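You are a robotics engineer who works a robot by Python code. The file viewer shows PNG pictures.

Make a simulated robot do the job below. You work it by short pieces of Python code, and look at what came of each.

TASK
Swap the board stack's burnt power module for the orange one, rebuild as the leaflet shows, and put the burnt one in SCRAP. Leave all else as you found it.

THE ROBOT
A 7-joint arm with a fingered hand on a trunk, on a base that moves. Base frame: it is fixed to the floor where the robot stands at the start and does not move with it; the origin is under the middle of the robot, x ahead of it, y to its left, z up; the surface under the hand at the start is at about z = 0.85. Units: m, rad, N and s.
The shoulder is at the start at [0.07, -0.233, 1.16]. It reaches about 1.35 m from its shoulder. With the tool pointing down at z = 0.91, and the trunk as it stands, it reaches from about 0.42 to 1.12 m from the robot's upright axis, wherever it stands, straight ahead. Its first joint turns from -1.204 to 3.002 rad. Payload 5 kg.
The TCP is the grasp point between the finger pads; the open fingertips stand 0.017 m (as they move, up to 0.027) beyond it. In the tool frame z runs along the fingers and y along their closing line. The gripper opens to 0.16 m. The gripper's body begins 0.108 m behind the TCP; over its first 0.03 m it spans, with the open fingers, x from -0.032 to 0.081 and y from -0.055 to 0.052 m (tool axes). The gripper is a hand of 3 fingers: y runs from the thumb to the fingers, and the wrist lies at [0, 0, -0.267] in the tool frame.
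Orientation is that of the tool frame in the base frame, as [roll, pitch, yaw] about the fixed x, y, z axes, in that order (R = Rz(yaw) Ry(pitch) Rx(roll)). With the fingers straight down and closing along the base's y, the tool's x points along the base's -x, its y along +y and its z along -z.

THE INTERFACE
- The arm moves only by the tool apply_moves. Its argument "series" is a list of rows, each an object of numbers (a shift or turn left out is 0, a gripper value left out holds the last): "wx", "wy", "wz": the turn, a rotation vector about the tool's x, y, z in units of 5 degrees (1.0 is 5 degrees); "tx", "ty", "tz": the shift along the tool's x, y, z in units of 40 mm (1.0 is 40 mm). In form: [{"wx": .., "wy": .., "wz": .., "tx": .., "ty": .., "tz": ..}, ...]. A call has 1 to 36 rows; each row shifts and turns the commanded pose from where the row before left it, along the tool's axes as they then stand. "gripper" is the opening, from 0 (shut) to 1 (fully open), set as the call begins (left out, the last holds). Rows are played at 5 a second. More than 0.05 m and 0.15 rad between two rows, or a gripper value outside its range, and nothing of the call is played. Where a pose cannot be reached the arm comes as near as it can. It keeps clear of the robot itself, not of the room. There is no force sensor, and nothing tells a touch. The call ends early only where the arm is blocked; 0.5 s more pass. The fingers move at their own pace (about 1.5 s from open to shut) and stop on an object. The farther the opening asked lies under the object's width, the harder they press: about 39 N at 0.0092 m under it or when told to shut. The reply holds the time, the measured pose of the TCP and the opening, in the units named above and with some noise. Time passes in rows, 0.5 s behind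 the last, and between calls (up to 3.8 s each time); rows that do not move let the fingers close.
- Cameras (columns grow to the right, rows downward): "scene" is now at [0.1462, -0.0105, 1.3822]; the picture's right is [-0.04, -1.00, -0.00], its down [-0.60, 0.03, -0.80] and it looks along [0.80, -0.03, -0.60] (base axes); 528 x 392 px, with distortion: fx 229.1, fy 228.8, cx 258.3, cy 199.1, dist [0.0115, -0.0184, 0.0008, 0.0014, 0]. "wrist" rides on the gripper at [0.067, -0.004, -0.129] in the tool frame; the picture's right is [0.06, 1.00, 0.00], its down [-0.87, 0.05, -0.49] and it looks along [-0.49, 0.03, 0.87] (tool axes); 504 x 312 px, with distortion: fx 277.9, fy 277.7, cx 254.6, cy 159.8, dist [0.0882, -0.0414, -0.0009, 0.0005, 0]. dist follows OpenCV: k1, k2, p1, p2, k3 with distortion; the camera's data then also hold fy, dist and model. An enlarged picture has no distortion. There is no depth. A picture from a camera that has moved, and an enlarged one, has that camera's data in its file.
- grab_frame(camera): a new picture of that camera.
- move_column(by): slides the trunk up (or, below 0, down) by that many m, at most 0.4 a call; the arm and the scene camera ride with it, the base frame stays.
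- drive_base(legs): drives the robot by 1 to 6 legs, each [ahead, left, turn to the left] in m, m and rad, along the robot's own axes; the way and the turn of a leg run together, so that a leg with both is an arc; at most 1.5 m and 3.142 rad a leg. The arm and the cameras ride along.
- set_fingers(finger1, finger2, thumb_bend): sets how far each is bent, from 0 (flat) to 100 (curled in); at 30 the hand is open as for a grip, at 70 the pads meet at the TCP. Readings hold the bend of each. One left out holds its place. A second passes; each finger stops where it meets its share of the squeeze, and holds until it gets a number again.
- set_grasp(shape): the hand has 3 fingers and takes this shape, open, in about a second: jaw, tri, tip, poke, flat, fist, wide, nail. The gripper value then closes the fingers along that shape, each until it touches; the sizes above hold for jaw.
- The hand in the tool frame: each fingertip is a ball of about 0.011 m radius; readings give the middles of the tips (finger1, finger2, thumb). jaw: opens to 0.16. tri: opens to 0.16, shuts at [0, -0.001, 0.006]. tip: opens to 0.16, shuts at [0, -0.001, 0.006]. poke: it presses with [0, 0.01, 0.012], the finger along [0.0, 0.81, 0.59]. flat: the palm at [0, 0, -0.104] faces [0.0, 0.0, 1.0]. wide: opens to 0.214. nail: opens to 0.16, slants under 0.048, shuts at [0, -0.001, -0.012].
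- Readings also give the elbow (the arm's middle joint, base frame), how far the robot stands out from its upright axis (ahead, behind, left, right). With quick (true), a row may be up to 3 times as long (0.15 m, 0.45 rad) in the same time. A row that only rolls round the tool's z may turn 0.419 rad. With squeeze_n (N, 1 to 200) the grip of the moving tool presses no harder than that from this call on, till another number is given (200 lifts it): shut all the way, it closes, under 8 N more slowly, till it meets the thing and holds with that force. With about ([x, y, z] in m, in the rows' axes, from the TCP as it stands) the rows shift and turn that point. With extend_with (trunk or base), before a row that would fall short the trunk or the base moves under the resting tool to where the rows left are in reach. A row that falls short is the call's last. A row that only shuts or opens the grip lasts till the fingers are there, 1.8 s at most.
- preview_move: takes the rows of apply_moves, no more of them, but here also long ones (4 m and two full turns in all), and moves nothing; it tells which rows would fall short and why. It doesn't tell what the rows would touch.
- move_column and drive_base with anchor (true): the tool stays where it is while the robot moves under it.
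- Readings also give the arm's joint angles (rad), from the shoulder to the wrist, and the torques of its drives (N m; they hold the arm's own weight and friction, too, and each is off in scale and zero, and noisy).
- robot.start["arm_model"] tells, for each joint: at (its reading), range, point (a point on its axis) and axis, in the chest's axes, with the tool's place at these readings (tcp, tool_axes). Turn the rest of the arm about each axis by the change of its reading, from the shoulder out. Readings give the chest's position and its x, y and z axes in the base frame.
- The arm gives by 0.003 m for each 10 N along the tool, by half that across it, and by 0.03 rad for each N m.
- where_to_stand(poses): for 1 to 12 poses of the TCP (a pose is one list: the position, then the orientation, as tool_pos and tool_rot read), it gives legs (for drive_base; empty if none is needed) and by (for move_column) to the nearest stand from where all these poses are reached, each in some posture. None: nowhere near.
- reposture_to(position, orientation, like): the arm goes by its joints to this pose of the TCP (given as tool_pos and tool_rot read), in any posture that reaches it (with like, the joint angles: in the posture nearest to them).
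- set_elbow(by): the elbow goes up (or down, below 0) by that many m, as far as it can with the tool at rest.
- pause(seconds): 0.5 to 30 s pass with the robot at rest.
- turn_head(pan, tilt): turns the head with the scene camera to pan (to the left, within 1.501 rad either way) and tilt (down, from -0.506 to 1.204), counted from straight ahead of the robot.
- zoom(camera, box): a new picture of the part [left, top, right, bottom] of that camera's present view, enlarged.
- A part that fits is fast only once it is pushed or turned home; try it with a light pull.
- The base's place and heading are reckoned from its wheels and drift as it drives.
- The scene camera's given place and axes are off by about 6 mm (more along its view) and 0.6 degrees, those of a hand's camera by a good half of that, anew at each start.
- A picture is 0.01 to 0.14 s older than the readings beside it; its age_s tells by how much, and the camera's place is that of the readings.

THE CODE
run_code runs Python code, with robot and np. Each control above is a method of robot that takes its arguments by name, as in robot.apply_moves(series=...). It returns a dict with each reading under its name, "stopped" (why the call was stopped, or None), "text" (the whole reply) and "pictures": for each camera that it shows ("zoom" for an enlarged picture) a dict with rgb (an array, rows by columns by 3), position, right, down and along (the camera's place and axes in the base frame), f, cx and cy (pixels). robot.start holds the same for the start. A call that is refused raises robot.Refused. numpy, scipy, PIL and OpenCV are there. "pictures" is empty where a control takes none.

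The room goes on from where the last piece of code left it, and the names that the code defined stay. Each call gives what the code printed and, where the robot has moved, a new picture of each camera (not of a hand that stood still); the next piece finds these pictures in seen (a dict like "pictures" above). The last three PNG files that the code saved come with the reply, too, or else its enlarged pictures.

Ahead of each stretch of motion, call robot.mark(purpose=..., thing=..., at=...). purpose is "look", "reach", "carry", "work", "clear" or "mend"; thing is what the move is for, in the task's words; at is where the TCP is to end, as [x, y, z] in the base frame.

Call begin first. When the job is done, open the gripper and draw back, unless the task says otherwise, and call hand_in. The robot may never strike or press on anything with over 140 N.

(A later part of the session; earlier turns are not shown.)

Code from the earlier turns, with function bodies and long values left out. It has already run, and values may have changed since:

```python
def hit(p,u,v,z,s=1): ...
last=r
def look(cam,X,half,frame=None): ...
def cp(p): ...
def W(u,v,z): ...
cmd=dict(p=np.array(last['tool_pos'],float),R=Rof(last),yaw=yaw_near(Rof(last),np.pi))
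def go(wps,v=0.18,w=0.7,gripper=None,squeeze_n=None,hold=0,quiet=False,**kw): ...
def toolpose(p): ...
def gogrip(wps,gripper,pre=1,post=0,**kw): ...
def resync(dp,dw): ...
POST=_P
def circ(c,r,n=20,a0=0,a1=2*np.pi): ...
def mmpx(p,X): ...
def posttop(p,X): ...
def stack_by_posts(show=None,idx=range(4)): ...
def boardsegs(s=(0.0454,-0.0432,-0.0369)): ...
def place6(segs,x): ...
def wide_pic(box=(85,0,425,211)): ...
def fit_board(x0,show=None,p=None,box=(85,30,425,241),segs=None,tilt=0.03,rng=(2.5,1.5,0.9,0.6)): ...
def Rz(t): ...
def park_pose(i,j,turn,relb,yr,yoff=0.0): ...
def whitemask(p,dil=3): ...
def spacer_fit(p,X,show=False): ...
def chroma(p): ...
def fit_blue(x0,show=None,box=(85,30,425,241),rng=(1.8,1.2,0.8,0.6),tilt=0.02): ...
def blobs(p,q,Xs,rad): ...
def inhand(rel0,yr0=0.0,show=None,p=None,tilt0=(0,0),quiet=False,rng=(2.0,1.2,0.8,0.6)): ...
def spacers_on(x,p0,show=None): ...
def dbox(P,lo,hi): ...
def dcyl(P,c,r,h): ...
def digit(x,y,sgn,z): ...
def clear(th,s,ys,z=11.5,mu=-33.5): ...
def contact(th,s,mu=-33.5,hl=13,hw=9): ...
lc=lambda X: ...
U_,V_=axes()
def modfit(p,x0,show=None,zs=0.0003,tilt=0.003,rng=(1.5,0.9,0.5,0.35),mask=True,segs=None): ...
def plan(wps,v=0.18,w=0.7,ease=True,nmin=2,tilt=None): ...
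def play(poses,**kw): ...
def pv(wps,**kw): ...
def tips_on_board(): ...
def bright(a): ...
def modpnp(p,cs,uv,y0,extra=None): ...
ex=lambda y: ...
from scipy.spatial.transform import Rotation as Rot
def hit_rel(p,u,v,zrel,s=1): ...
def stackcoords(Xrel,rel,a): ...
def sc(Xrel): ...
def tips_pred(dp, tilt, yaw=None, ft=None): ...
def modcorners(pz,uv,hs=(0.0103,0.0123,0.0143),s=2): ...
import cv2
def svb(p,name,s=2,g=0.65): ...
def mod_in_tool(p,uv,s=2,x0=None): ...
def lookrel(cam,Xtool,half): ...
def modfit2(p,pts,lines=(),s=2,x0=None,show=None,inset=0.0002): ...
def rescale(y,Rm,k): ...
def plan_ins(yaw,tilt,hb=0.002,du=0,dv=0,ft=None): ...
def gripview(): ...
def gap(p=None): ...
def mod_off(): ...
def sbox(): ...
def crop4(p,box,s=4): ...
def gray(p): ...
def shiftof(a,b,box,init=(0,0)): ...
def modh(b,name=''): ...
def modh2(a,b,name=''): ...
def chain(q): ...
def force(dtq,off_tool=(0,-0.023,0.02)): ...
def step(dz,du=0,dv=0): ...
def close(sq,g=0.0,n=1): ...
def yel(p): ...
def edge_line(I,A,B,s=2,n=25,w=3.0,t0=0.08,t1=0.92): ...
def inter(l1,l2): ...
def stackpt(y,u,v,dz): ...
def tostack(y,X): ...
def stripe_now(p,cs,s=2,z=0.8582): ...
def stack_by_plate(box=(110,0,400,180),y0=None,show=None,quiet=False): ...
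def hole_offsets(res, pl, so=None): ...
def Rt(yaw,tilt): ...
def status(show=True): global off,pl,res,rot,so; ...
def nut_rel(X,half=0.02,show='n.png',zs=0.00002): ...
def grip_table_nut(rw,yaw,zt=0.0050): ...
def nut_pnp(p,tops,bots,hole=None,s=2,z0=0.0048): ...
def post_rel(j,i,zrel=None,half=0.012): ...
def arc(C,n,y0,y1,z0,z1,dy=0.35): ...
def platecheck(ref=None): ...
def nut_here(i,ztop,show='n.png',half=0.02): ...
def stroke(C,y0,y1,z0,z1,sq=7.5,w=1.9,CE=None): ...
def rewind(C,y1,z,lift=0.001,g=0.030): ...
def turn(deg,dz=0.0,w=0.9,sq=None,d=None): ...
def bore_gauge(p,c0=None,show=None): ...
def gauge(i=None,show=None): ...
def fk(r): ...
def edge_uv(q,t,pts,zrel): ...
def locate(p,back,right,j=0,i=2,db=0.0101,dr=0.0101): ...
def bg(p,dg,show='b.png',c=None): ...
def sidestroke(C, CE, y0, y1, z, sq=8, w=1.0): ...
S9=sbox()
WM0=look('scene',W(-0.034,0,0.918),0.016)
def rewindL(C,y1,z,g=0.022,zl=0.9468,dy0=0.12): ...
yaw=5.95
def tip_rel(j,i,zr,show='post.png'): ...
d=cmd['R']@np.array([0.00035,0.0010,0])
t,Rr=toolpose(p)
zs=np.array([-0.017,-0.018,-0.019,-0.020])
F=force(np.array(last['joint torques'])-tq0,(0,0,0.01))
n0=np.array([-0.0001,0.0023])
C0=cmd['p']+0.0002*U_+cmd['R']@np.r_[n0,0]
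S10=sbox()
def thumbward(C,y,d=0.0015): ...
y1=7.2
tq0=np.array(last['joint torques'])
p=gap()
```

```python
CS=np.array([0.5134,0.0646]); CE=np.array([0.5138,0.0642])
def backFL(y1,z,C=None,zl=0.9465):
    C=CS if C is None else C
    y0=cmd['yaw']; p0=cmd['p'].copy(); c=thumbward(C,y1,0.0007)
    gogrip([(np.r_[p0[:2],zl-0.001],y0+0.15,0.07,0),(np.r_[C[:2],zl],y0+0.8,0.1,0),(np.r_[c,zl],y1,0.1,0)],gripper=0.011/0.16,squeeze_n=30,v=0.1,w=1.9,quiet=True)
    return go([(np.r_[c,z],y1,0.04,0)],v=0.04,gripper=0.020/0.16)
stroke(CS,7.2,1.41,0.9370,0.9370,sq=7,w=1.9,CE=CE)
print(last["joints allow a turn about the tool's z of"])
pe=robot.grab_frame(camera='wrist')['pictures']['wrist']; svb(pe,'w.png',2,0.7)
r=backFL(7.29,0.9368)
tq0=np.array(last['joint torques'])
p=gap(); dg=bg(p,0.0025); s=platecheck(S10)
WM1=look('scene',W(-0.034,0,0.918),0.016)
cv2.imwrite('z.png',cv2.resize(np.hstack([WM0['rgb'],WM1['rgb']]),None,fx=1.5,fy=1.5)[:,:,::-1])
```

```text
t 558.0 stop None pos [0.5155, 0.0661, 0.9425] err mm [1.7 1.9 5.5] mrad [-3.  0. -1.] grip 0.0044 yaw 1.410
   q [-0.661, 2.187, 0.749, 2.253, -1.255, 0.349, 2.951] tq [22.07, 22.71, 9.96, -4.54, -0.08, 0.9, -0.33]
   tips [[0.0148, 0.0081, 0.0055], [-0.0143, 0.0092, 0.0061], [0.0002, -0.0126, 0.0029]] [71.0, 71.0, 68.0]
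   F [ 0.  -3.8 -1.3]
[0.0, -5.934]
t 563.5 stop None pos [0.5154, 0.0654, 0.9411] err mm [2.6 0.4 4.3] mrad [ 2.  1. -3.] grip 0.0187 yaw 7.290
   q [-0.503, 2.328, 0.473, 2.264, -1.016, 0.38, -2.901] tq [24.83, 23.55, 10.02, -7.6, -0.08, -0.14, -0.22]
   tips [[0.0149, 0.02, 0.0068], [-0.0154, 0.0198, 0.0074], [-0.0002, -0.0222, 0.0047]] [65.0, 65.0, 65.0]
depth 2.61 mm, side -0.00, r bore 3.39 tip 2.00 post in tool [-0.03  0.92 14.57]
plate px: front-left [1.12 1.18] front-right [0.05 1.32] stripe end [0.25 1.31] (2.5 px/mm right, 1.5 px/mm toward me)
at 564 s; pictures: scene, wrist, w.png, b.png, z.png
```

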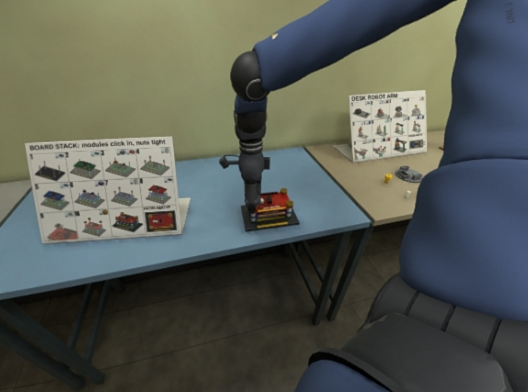

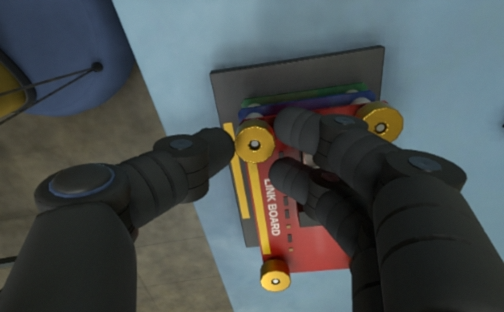

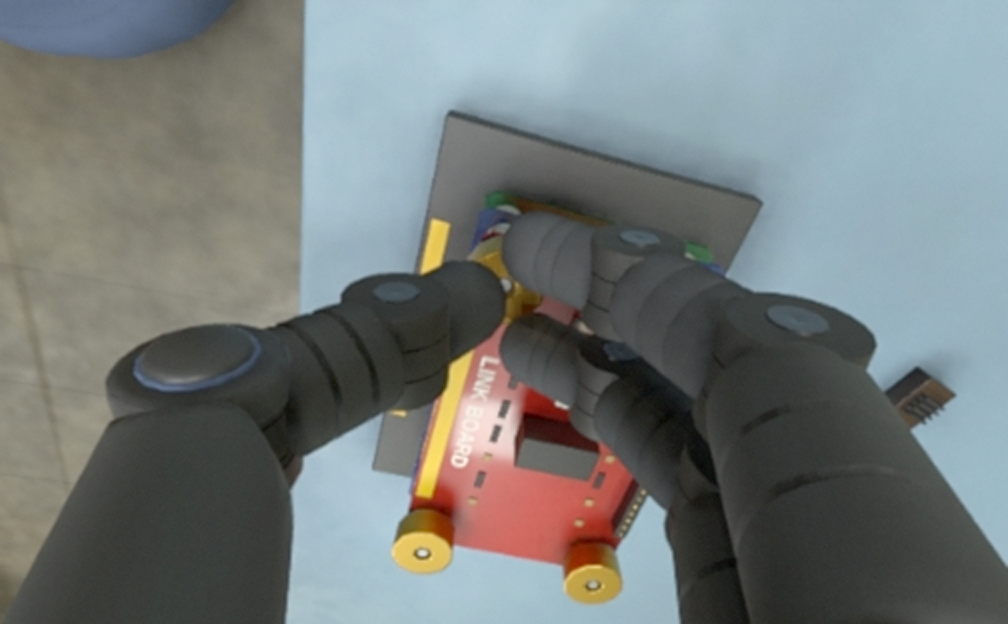

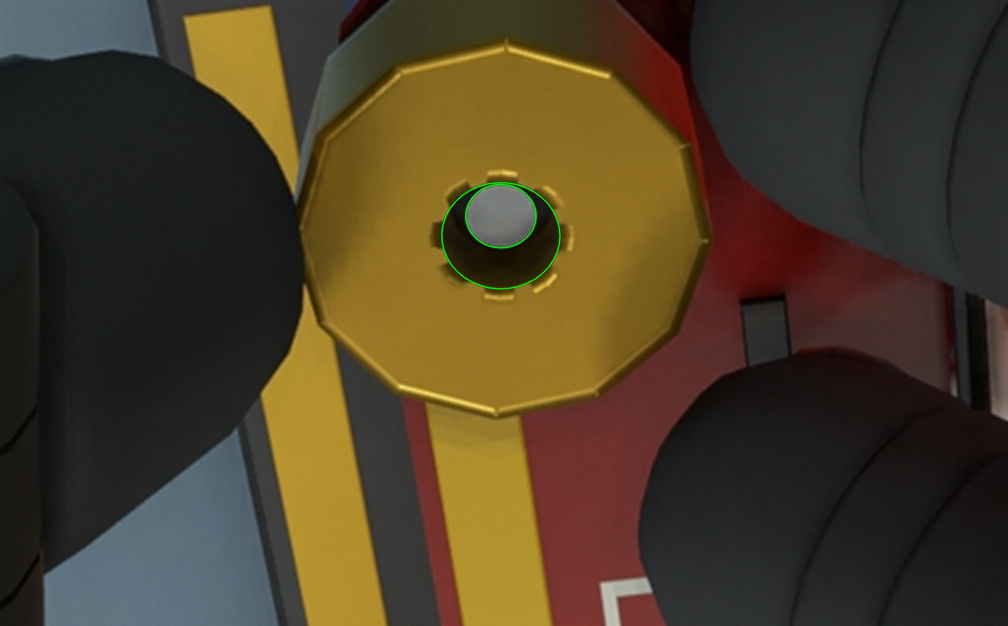

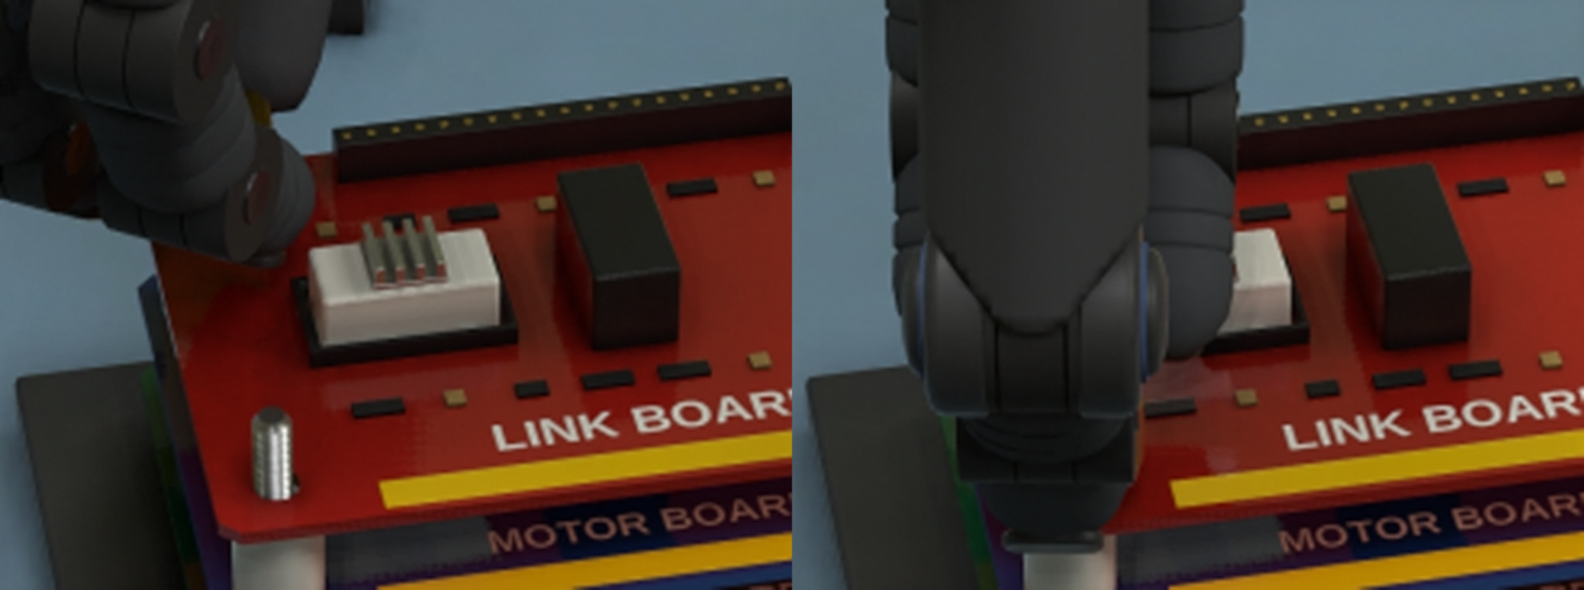

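```python
stroke(np.array([0.5135,0.0645]),7.29,1.62,0.9366,0.9364,sq=7,w=1.9,CE=CE)
r=rewindL(thumbward(CS,7.29,0.0007),7.29,0.9362,g=0.020,zl=0.9462,dy0=0.15)
tq0=np.array(last['joint torques'])
p=gap(); dg=bg(p,0.0018); s=platecheck(S10)
```

```text
t 567.9 stop None pos [0.5166, 0.0649, 0.9427] err mm [2.8 0.7 6.3] mrad [-1.  5. -0.] grip 0.004 yaw 1.620
   q [-0.651, 2.196, 0.728, 2.251, -1.237, 0.349, 2.74] tq [22.31, 22.82, 9.78, -4.03, -0.02, 0.74, -0.3]
   tips [[0.0154, 0.0076, 0.0064], [-0.0145, 0.0084, 0.0061], [0.0001, -0.0117, 0.0023]] [71.0, 71.0, 68.0]
   F [-0.2 -3.6 -2.8]
t 572.6 stop None pos [0.515, 0.0664, 0.9405] err mm [2.2 1.4 4.3] mrad [-1.  1.  5.] grip 0.019 yaw 7.290
   q [-0.522, 2.307, 0.508, 2.264, -1.051, 0.375, -2.911] tq [25.09, 24.17, 10.27, -6.99, -0.13, -0.11, -0.14]
   tips [[0.0152, 0.0199, 0.0069], [-0.0144, 0.0195, 0.0066], [0.0, -0.0225, 0.0045]] [65.0, 65.0, 65.0]
depth 1.76 mm, side -0.01, r bore 3.38 tip 2.02 post in tool [-0.59  1.37 14.89]
plate px: front-left [1.06 1.57] front-right [-0.   1.7] stripe end [0.23 1.7 ] (2.5 px/mm right, 1.5 px/mm toward me)
at 573 s; pictures: scene, wrist, b.png
```

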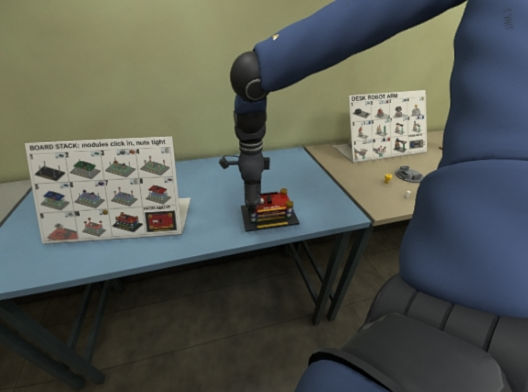

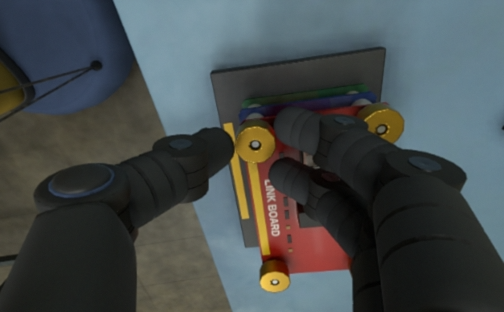

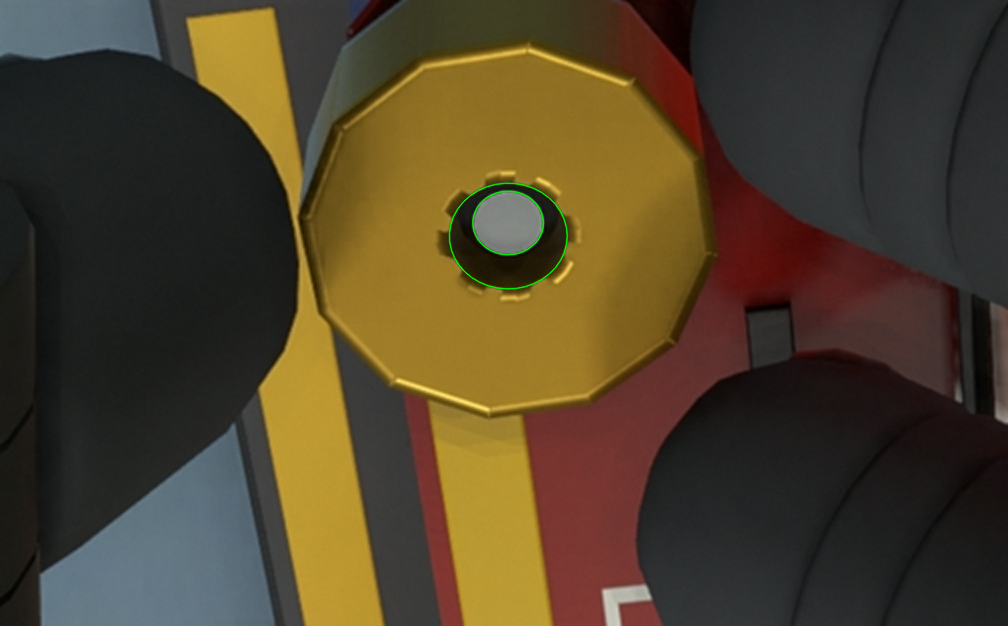

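```python
stroke(np.array([0.5135,0.0644]),7.29,1.60,0.9360,0.9358,sq=7,w=1.9,CE=CE)
CB=np.array([0.5139,0.0639]); p0=cmd['p'].copy()
r=gogrip([(np.r_[p0[:2],0.9452],1.75,0.07,0),(np.r_[CB,0.9462],2.4,0.1,0),(np.r_[CB,0.9462],5.3,0.1,0),(np.r_[CB,0.940],5.75,0.05,0),(np.r_[CB,0.9305],5.85,0.03,0)],gripper=0.025/0.16,squeeze_n=30,v=0.1,w=1.9)
tq0=np.array(last['joint torques'])
p=gap(); dg=bg(p,0.0009); s=platecheck(S10)
```

```text
t 577.4 stop None pos [0.5144, 0.0649, 0.9416] err mm [0.6 0.7 5.8] mrad [-5.  0.  3.] grip 0.0042 yaw 1.600
   q [-0.648, 2.199, 0.723, 2.257, -1.236, 0.347, 2.765] tq [22.52, 23.62, 9.9, -4.95, -0.07, 0.59, -0.19]
   tips [[0.0156, 0.0093, 0.0045], [-0.0145, 0.0103, 0.0055], [0.0001, -0.0109, 0.003]] [71.0, 70.0, 69.0]
   F [-0.2 -2.6 -2.8]
t 581.6 stop None pos [0.5148, 0.0655, 0.9347] err mm [0.9 1.6 4.2] mrad [-1.  2.  6.] grip 0.026 yaw 5.850
   q [-0.559, 2.276, 0.557, 2.262, -1.093, 0.358, -1.477] tq [25.03, 23.92, 10.61, -7.03, -0.19, -0.16, -0.16]
   tips [[0.0145, 0.023, 0.0063], [-0.015, 0.0223, 0.006], [0.0001, -0.0251, 0.005]] [64.0, 64.0, 63.0]
depth 0.87 mm, side -0.00, r bore 3.32 tip 2.01 post in tool [1.34 0.41 7.54]
plate px: front-left [0.23 0.31] front-right [0.23 0.43] stripe end [0.31 0.42] (2.5 px/mm right, 1.5 px/mm toward me)
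at 582 s; pictures: scene, wrist, b.png
```

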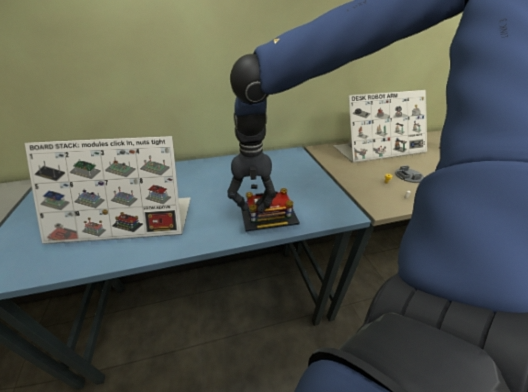

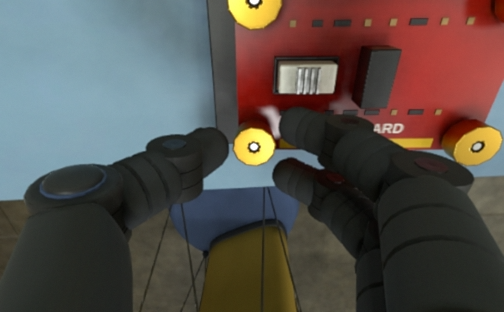

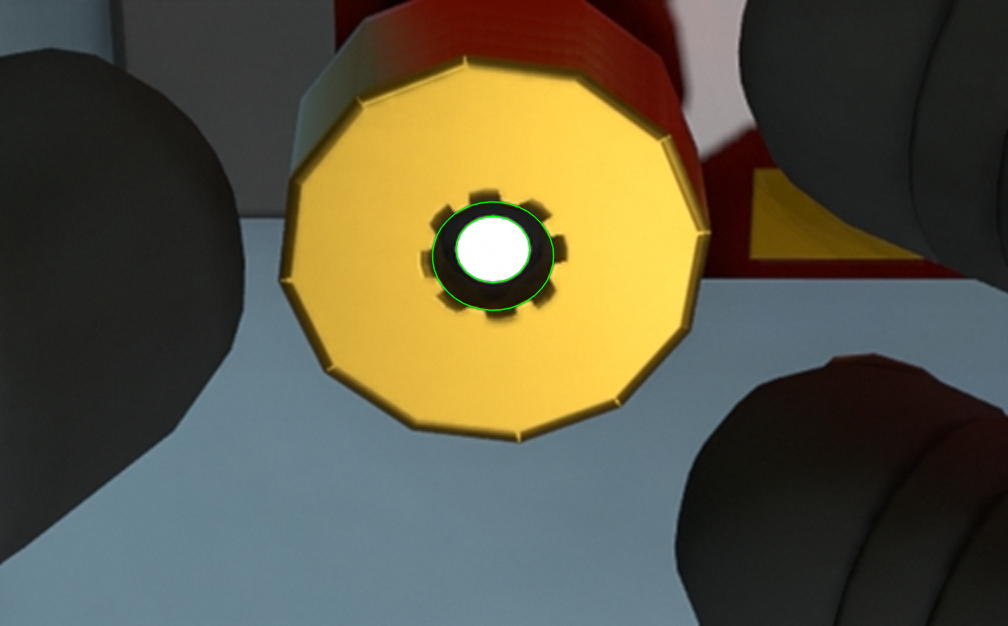

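```python
CS2=np.array([0.5146,0.0633]); CE2=np.array([0.5141,0.0637])
sidestroke(CS2,CE2,5.85,4.47,0.9298,sq=8,w=1.2)
p=gap(); dg=bg(p,0.00065)
r=gogrip([(np.r_[CE2,0.9318],4.85,0.1,0),(np.r_[CS2,0.9305],5.85,0.1,0)],gripper=0.026/0.16,squeeze_n=30,v=0.1,w=1.9)
tq0=np.array(last['joint torques'])
p=gap(); dg=bg(p,0.00065); s=platecheck(S10)
```

```text
t 584.0 stop None pos [0.5147, 0.0636, 0.9343] err mm [ 0.6 -0.1  4.5] mrad [-2.  2. -1.] grip 0.0128 yaw 4.470
   q [-0.59, 2.248, 0.606, 2.26, -1.136, 0.351, -0.096] tq [23.47, 24.46, 11.49, -5.77, 0.71, 0.46, -0.27]
   tips [[0.0146, 0.012, 0.0056], [-0.0147, 0.0124, 0.0065], [0.0009, -0.0196, 0.0038]] [69.0, 69.0, 65.0]
   F [-2.6 -2.3 -1.4]
depth 0.62 mm, side -0.04, r bore 3.31 tip 2.01 post in tool [ 0.33 -0.07  7.67]
t 586.4 stop None pos [0.5152, 0.0632, 0.9347] err mm [ 0.6 -0.1  4.2] mrad [2. 5. 7.] grip 0.0272 yaw 5.850
   q [-0.559, 2.274, 0.555, 2.258, -1.093, 0.36, -1.484] tq [24.32, 24.72, 10.64, -7.19, -0.12, -0.17, -0.18]
   tips [[0.0152, 0.0241, 0.0064], [-0.0147, 0.0232, 0.006], [0.0, -0.0247, 0.0056]] [63.0, 64.0, 63.0]
depth 0.71 mm, side -0.01, r bore 3.32 tip 2.03 post in tool [-0.2  -0.07  8.14]
plate px: front-left [0.04 0.41] front-right [-0.05  0.48] stripe end [0.09 0.5 ] (2.5 px/mm right, 1.5 px/mm toward me)
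at 586 s; pictures: scene, wrist, b.png
```

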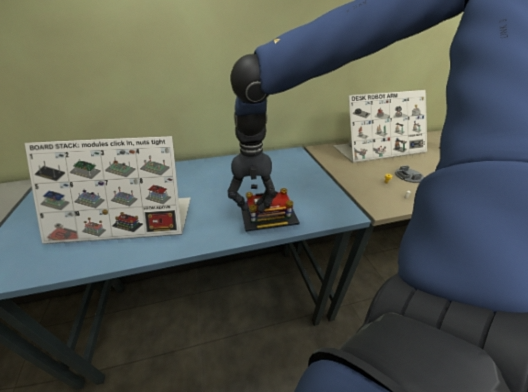

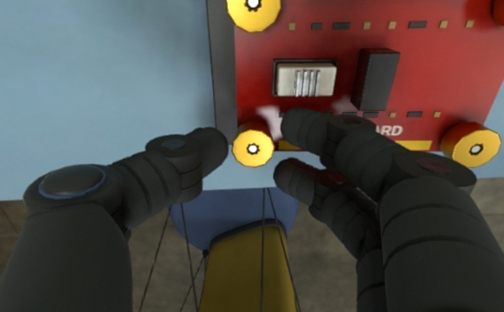

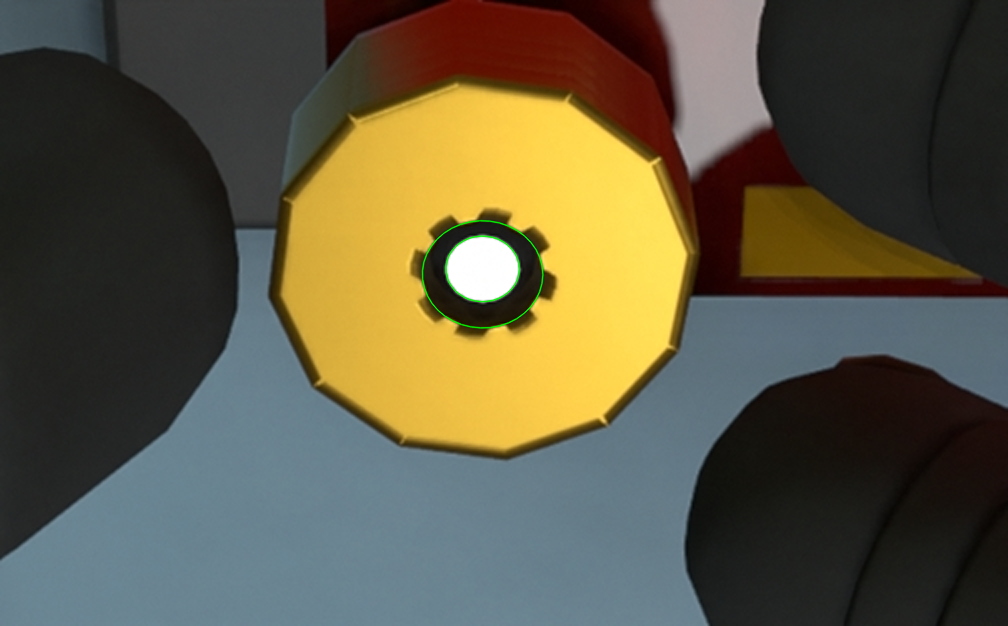

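```python
r=go([(np.r_[CS2,0.9293],5.85,0.02,0)],v=0.02,gripper=0,squeeze_n=8,hold=1)
r=go([(np.r_[0.5143,0.0635,0.9292],4.36,0.1,0)],v=0.1,w=1.0)
print('F',force(np.array(last['joint torques'])-tq0,(0,0,0.01)).round(1))
p=gap(); svb(p,'g.png',2); dg=bg(p,0.0005); s=platecheck(S10)
```

```text
t 588.5 stop None pos [0.5152, 0.0633, 0.9344] err mm [0.6 0.  5.1] mrad [1. 2. 2.] grip 0.0137 yaw 5.850
   q [-0.559, 2.274, 0.555, 2.26, -1.093, 0.358, -1.478] tq [23.5, 24.41, 9.95, -5.59, -0.12, 0.43, -0.2]
   tips [[0.0157, 0.0114, 0.0061], [-0.0158, 0.0138, 0.0051], [0.0002, -0.0215, 0.005]] [69.0, 68.0, 65.0]
t 590.7 stop None pos [0.5142, 0.0639, 0.9341] err mm [-0.1  0.4  4.9] mrad [-3. -0.  4.] grip 0.013 yaw 4.360
   q [-0.592, 2.246, 0.611, 2.26, -1.141, 0.347, 0.009] tq [24.17, 23.89, 11.34, -6.8, 0.79, -0.45, -0.32]
   tips [[0.0157, 0.0114, 0.0061], [-0.0158, 0.0138, 0.0051], [0.0002, -0.0215, 0.005]] [70.0, 68.0, 65.0]
F [-2.6  0.7 -1.8]
depth 0.44 mm, side -0.01, r bore 3.31 tip 2.00 post in tool [0.05 0.11 7.26]
plate px: front-left [1.95 0.25] front-right [-0.89  0.21] stripe end [-0.6   0.34] (2.5 px/mm right, 1.5 px/mm toward me)
at 591 s; pictures: scene, wrist, g.png, b.png
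```

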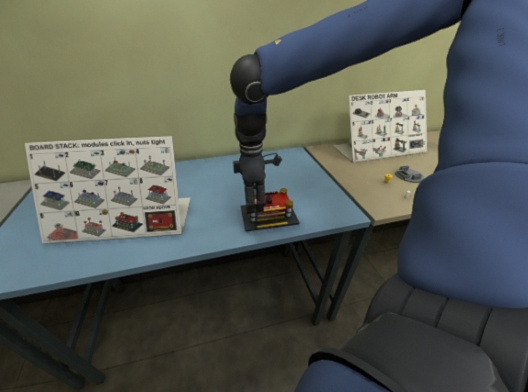

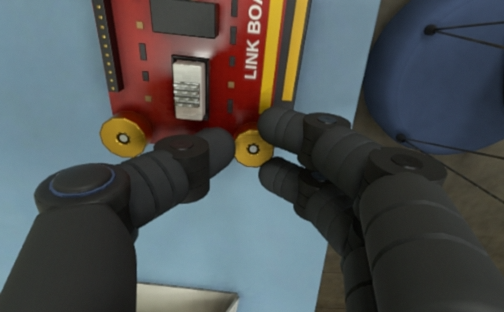

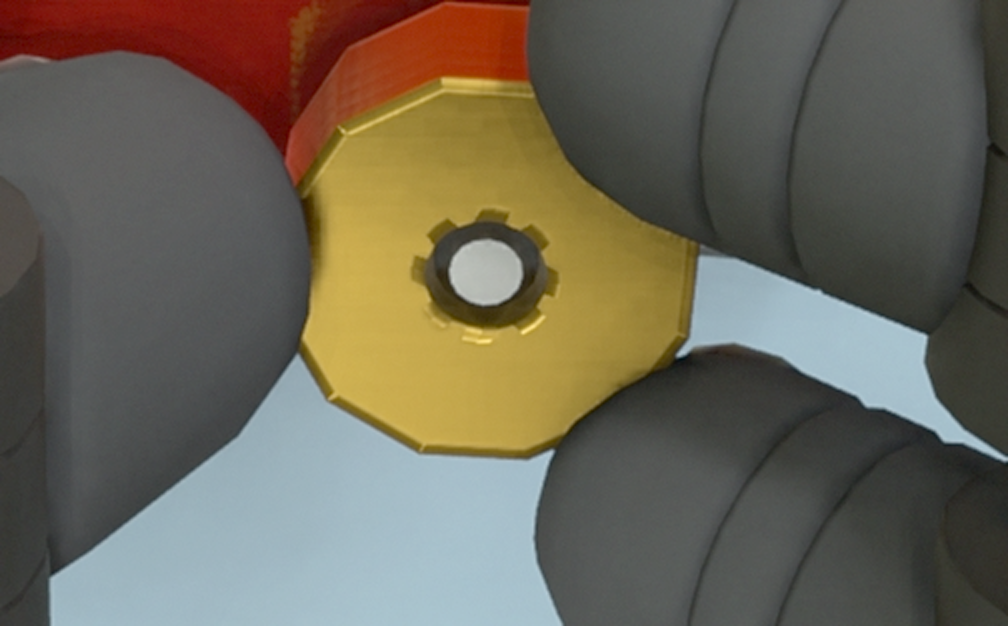

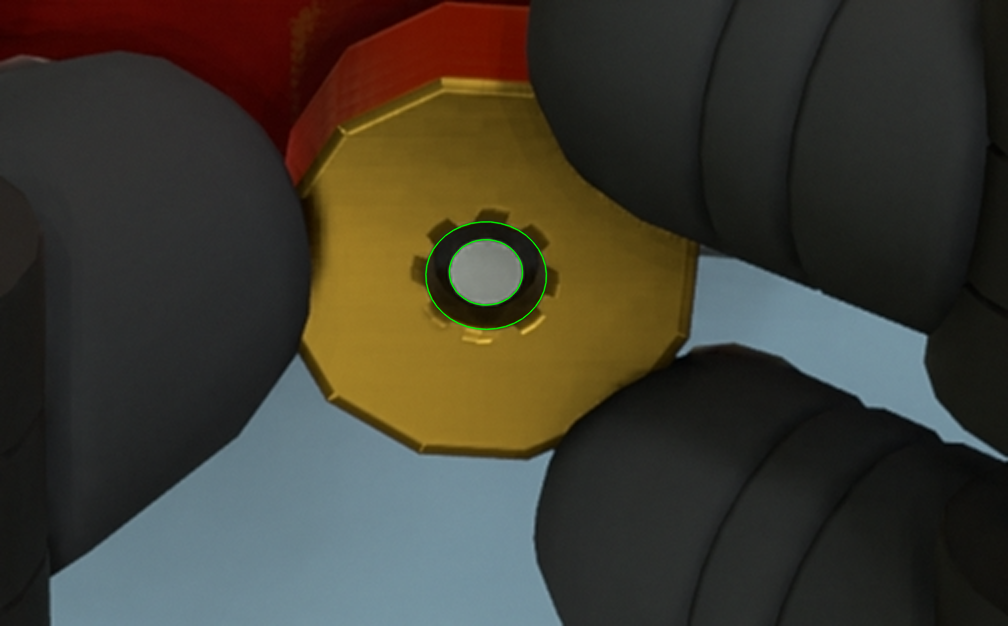

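```python
robot.mark(purpose='clear',thing='front-left nut',at=[0.516,0.06,0.975])
p0=cmd['p'].copy()
r=gogrip([(p0+[0,0,0.02],4.36,0.08,0),(p0+[0.012,-0.012,0.045],4.36,0.12,0)],gripper=0.026/0.16,squeeze_n=30,v=0.1)
for i in range(4):
    pp=look('wrist',POST[i],0.015)
    if pp is None: print(i,'not in view'); continue
    try: bg(pp,0.0005,show='b%d.png'%i)
    except Exception as e: print(i,e)
WM1=look('scene',W(-0.034,0,0.918),0.016)
cv2.imwrite('z.png',cv2.resize(np.hstack([WM0['rgb'],WM1['rgb']]),None,fx=1.5,fy=1.5)[:,:,::-1])
s=platecheck(S9); svb(s,'s.png',2,0.7)
```

```text
t 593.1 stop None pos [0.5281, 0.0536, 0.9787] err mm [1.8 2.1 4.5] mrad [-2.  1.  2.] grip 0.0257 yaw 4.360
   q [-0.525, 2.246, 0.62, 2.211, -1.196, 0.433, -0.049] tq [24.67, 25.15, 11.11, -7.56, -0.3, -0.05, -0.21]
   tips [[0.0152, 0.0237, 0.0061], [-0.015, 0.0236, 0.0066], [-0.0004, -0.0254, 0.0048]] [63.0, 63.0, 64.0]
depth 0.51 mm, side -0.02, r bore 3.33 tip 2.01 post in tool [-7.15 16.02 53.45]
1 not in view
2 not in view
depth 0.55 mm, side 0.01, r bore 3.33 tip 2.02 post in tool [ -5.88 -54.07  53.31]
plate px: front-left [-0.25 -3.02] front-right [-0.06 -3.25] stripe end [-0.25 -3.04] (2.5 px/mm right, 1.5 px/mm toward me)
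at 593 s; pictures: scene, wrist, b3.png, z.png, s.png
```

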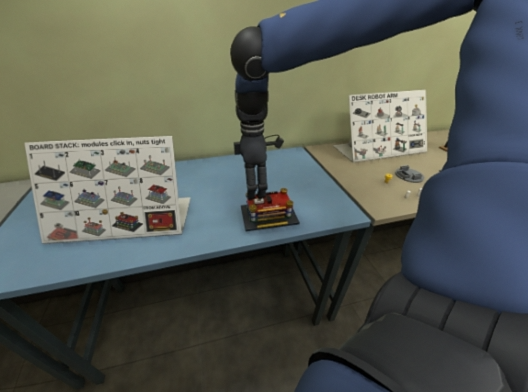

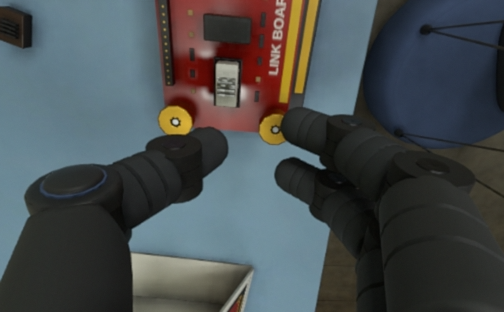

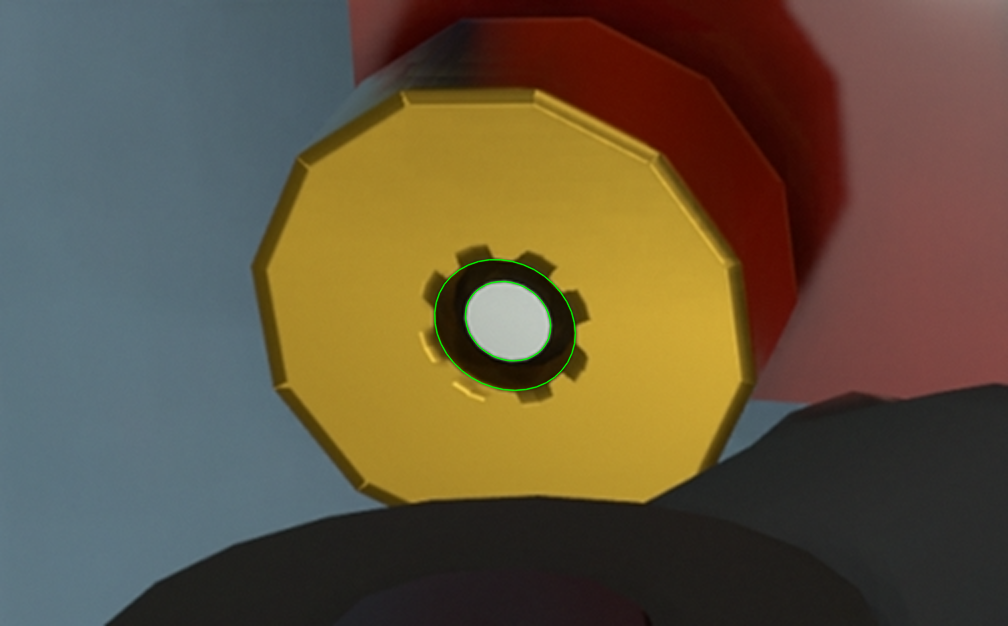

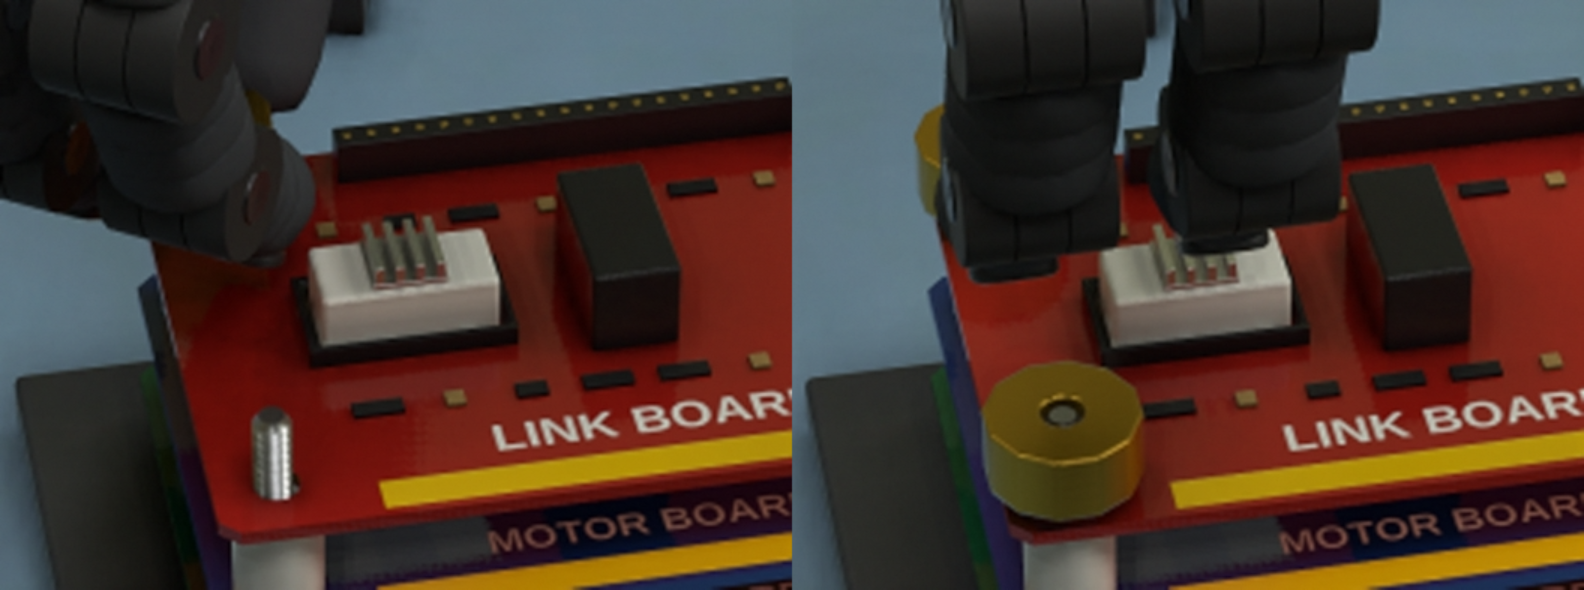

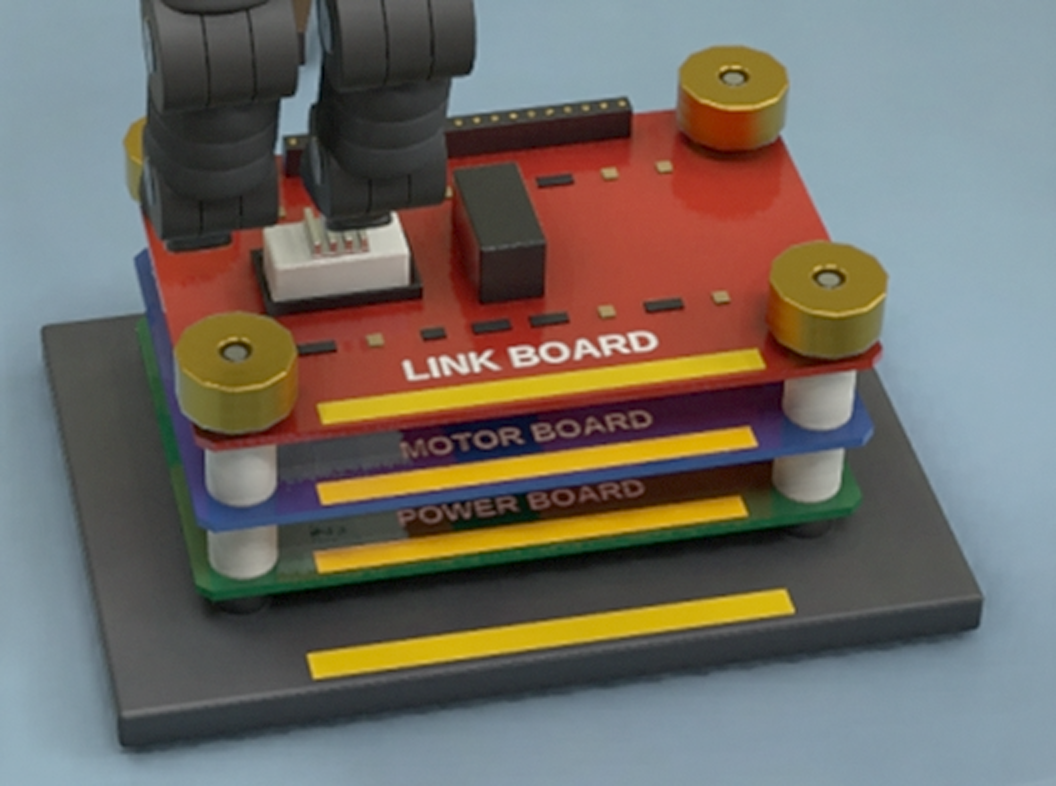

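```python
st=robot.start['pictures']['scene']; svb(st,'s0.png',2,0.85)
print(last['stands out'],last['robot x, y, heading'],last['trunk travel left (down, up)'],last['elbow'],last['chest position'])
print(last['text'])
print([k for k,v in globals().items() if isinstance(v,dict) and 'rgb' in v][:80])
print(robot.start.keys())
```

```text
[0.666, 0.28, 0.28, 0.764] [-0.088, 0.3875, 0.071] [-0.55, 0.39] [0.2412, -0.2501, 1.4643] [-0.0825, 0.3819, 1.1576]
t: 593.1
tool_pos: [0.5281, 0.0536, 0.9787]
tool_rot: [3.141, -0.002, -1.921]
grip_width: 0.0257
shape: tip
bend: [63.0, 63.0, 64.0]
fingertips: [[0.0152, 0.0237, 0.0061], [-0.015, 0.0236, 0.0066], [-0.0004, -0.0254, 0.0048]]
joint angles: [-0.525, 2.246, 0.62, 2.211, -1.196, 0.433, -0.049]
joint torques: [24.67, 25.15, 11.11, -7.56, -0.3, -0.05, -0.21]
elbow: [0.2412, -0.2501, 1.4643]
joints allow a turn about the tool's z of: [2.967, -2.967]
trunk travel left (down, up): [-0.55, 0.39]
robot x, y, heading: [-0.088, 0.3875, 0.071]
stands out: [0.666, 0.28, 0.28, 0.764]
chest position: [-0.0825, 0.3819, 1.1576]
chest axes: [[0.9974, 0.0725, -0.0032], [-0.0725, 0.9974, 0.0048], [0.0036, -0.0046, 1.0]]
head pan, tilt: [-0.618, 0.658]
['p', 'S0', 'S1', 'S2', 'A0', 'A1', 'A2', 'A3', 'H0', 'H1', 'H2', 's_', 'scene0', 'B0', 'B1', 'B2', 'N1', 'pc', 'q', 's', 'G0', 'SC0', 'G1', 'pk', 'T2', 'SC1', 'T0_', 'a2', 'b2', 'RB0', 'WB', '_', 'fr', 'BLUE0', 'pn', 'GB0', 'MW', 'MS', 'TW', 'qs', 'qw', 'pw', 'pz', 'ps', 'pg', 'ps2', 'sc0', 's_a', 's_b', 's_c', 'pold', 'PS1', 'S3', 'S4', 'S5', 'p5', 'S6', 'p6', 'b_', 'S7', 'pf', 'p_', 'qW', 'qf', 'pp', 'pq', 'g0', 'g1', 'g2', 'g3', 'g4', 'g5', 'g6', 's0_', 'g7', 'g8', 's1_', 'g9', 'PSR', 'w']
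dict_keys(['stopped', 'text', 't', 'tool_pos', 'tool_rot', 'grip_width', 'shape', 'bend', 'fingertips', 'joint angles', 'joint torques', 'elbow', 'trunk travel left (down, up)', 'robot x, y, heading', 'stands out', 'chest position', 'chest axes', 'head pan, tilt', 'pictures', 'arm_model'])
at 593 s; pictures: s0.png
```

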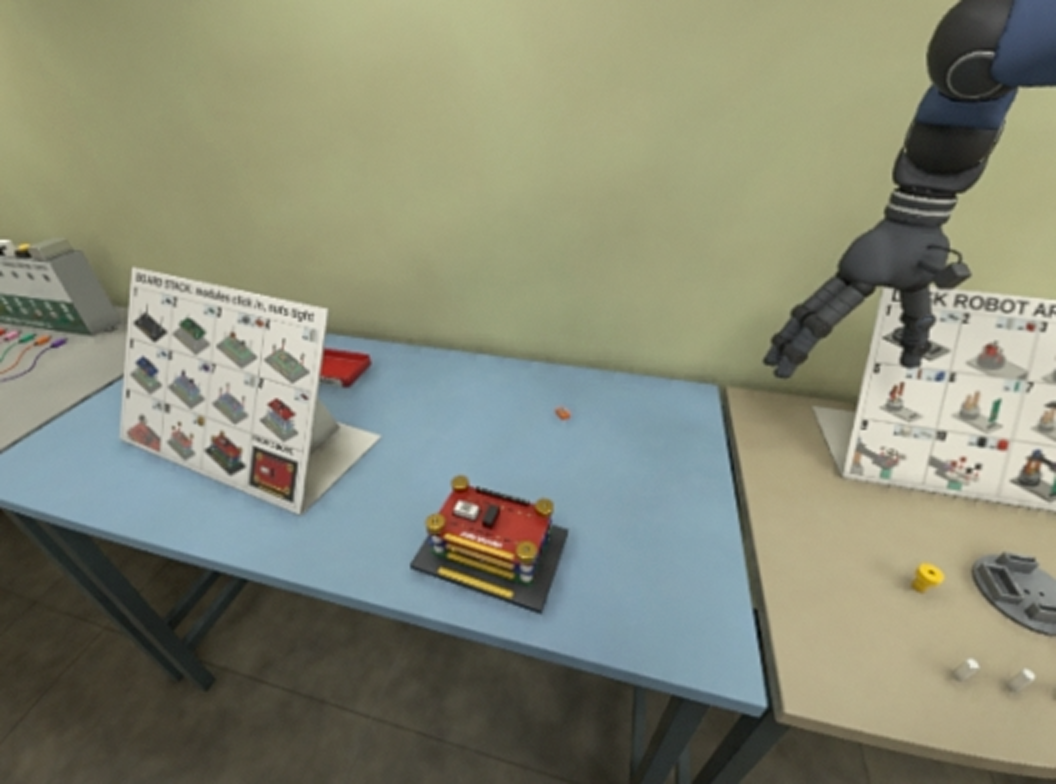

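```python
st['cam']='scene'; q0=cp(st)
def H0_(u,v,z=0.8502): return hit(q0,u/2,v/2,z).round(3)
for n,(u,v,z) in dict(front_left=(0,497,0.85),front_mid=(400,612,0.85),front_right=(765,705,0.85),back_right=(718,385,0.85),back_mid=(330,334,0.85),tray_front=(347,386,0.85),tray_frontrim=(347,380,0.872),tray_back=(370,356,0.872),tray_b2=(324,348,0.872),leaf_r=(301,513,0.85),leaf_l=(121,438,0.85),leaf_base=(381,437,0.85)).items(): print(n,H0_(u,v,z))
for nm in ['S0','S1','S2','A0','A1','A2','A3','H0','H1','H2','T0_','T2']:
    v=globals()[nm]; print(nm,v['rgb'].shape,np.round(v['position'],2),np.round(v['along'],2),round(v['f']))
def rpy(R): return list(map(float,Rot.from_matrix(R).as_euler('xyz')))
for yw in (1.27,2.0,2.8,3.6,4.4):
    r=robot.where_to_stand(poses=[[0.96,0.33,0.88]+rpy(Rt(yw,0)),[0.90,0.2,0.95]+rpy(Rt(yw,0))]); print(yw,r['text'].split('\n')[0:3])
```

```text
front_left [0.655 0.762 0.85 ]
front_mid [0.438 0.117 0.85 ]
front_right [ 0.318 -0.276  0.85 ]
back_right [ 0.887 -0.459  0.85 ]
back_mid [1.156 0.397 0.85 ]
tray_front [0.928 0.3   0.85 ]
tray_frontrim [0.917 0.292 0.872]
tray_back [1.008 0.265 0.872]
tray_b2 [1.049 0.375 0.872]
leaf_r [0.599 0.287 0.85 ]
leaf_l [0.787 0.663 0.85 ]
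leaf_base [0.764 0.2   0.85 ]
S0 (393, 528, 3) [0.05 0.34 1.38] [ 0.67 -0.41 -0.62] 1833
S1 (393, 528, 3) [0.05 0.34 1.38] [ 0.67 -0.41 -0.62] 1833
S2 (393, 528, 3) [0.05 0.34 1.38] [ 0.67 -0.41 -0.62] 1833
A0 (393, 528, 3) [ 0.15 -0.01  1.38] [ 0.8  -0.03 -0.6 ] 2724
A1 (393, 528, 3) [ 0.15 -0.01  1.38] [ 0.8  -0.03 -0.6 ] 2724
A2 (393, 528, 3) [ 0.15 -0.01  1.38] [ 0.8  -0.03 -0.6 ] 2731
A3 (393, 528, 3) [ 0.15 -0.01  1.38] [ 0.8  -0.03 -0.6 ] 2731
H0 (393, 528, 3) [ 0.15 -0.01  1.38] [ 0.8  -0.03 -0.6 ] 930
H1 (313, 504, 3) [ 0.58 -0.48  1.19] [ 0.49  0.03 -0.87] 633
H2 (313, 504, 3) [ 0.58 -0.48  1.19] [ 0.49  0.03 -0.87] 680
T0_ (313, 504, 3) [0.53 0.13 1.08] [-0.09 -0.48 -0.87] 1466
T2 (313, 504, 3) [ 0.55 -0.    1.08] [-0.1  -0.48 -0.87] 1473
1.27 ['legs: [[0.15, 0.0, 0.0]]', 'by: 0.0']
2.0 ['legs: [[0.15, 0.0, 0.0]]', 'by: 0.0']
2.8 ['legs: [[0.15, 0.0, 0.0]]', 'by: 0.0']
3.6 ['legs: [[0.15, 0.0, 0.0]]', 'by: 0.0']
4.4 ['legs: [[0.15, 0.0, 0.0]]', 'by: 0.0']
at 593 s; pictures: scene, wrist
```

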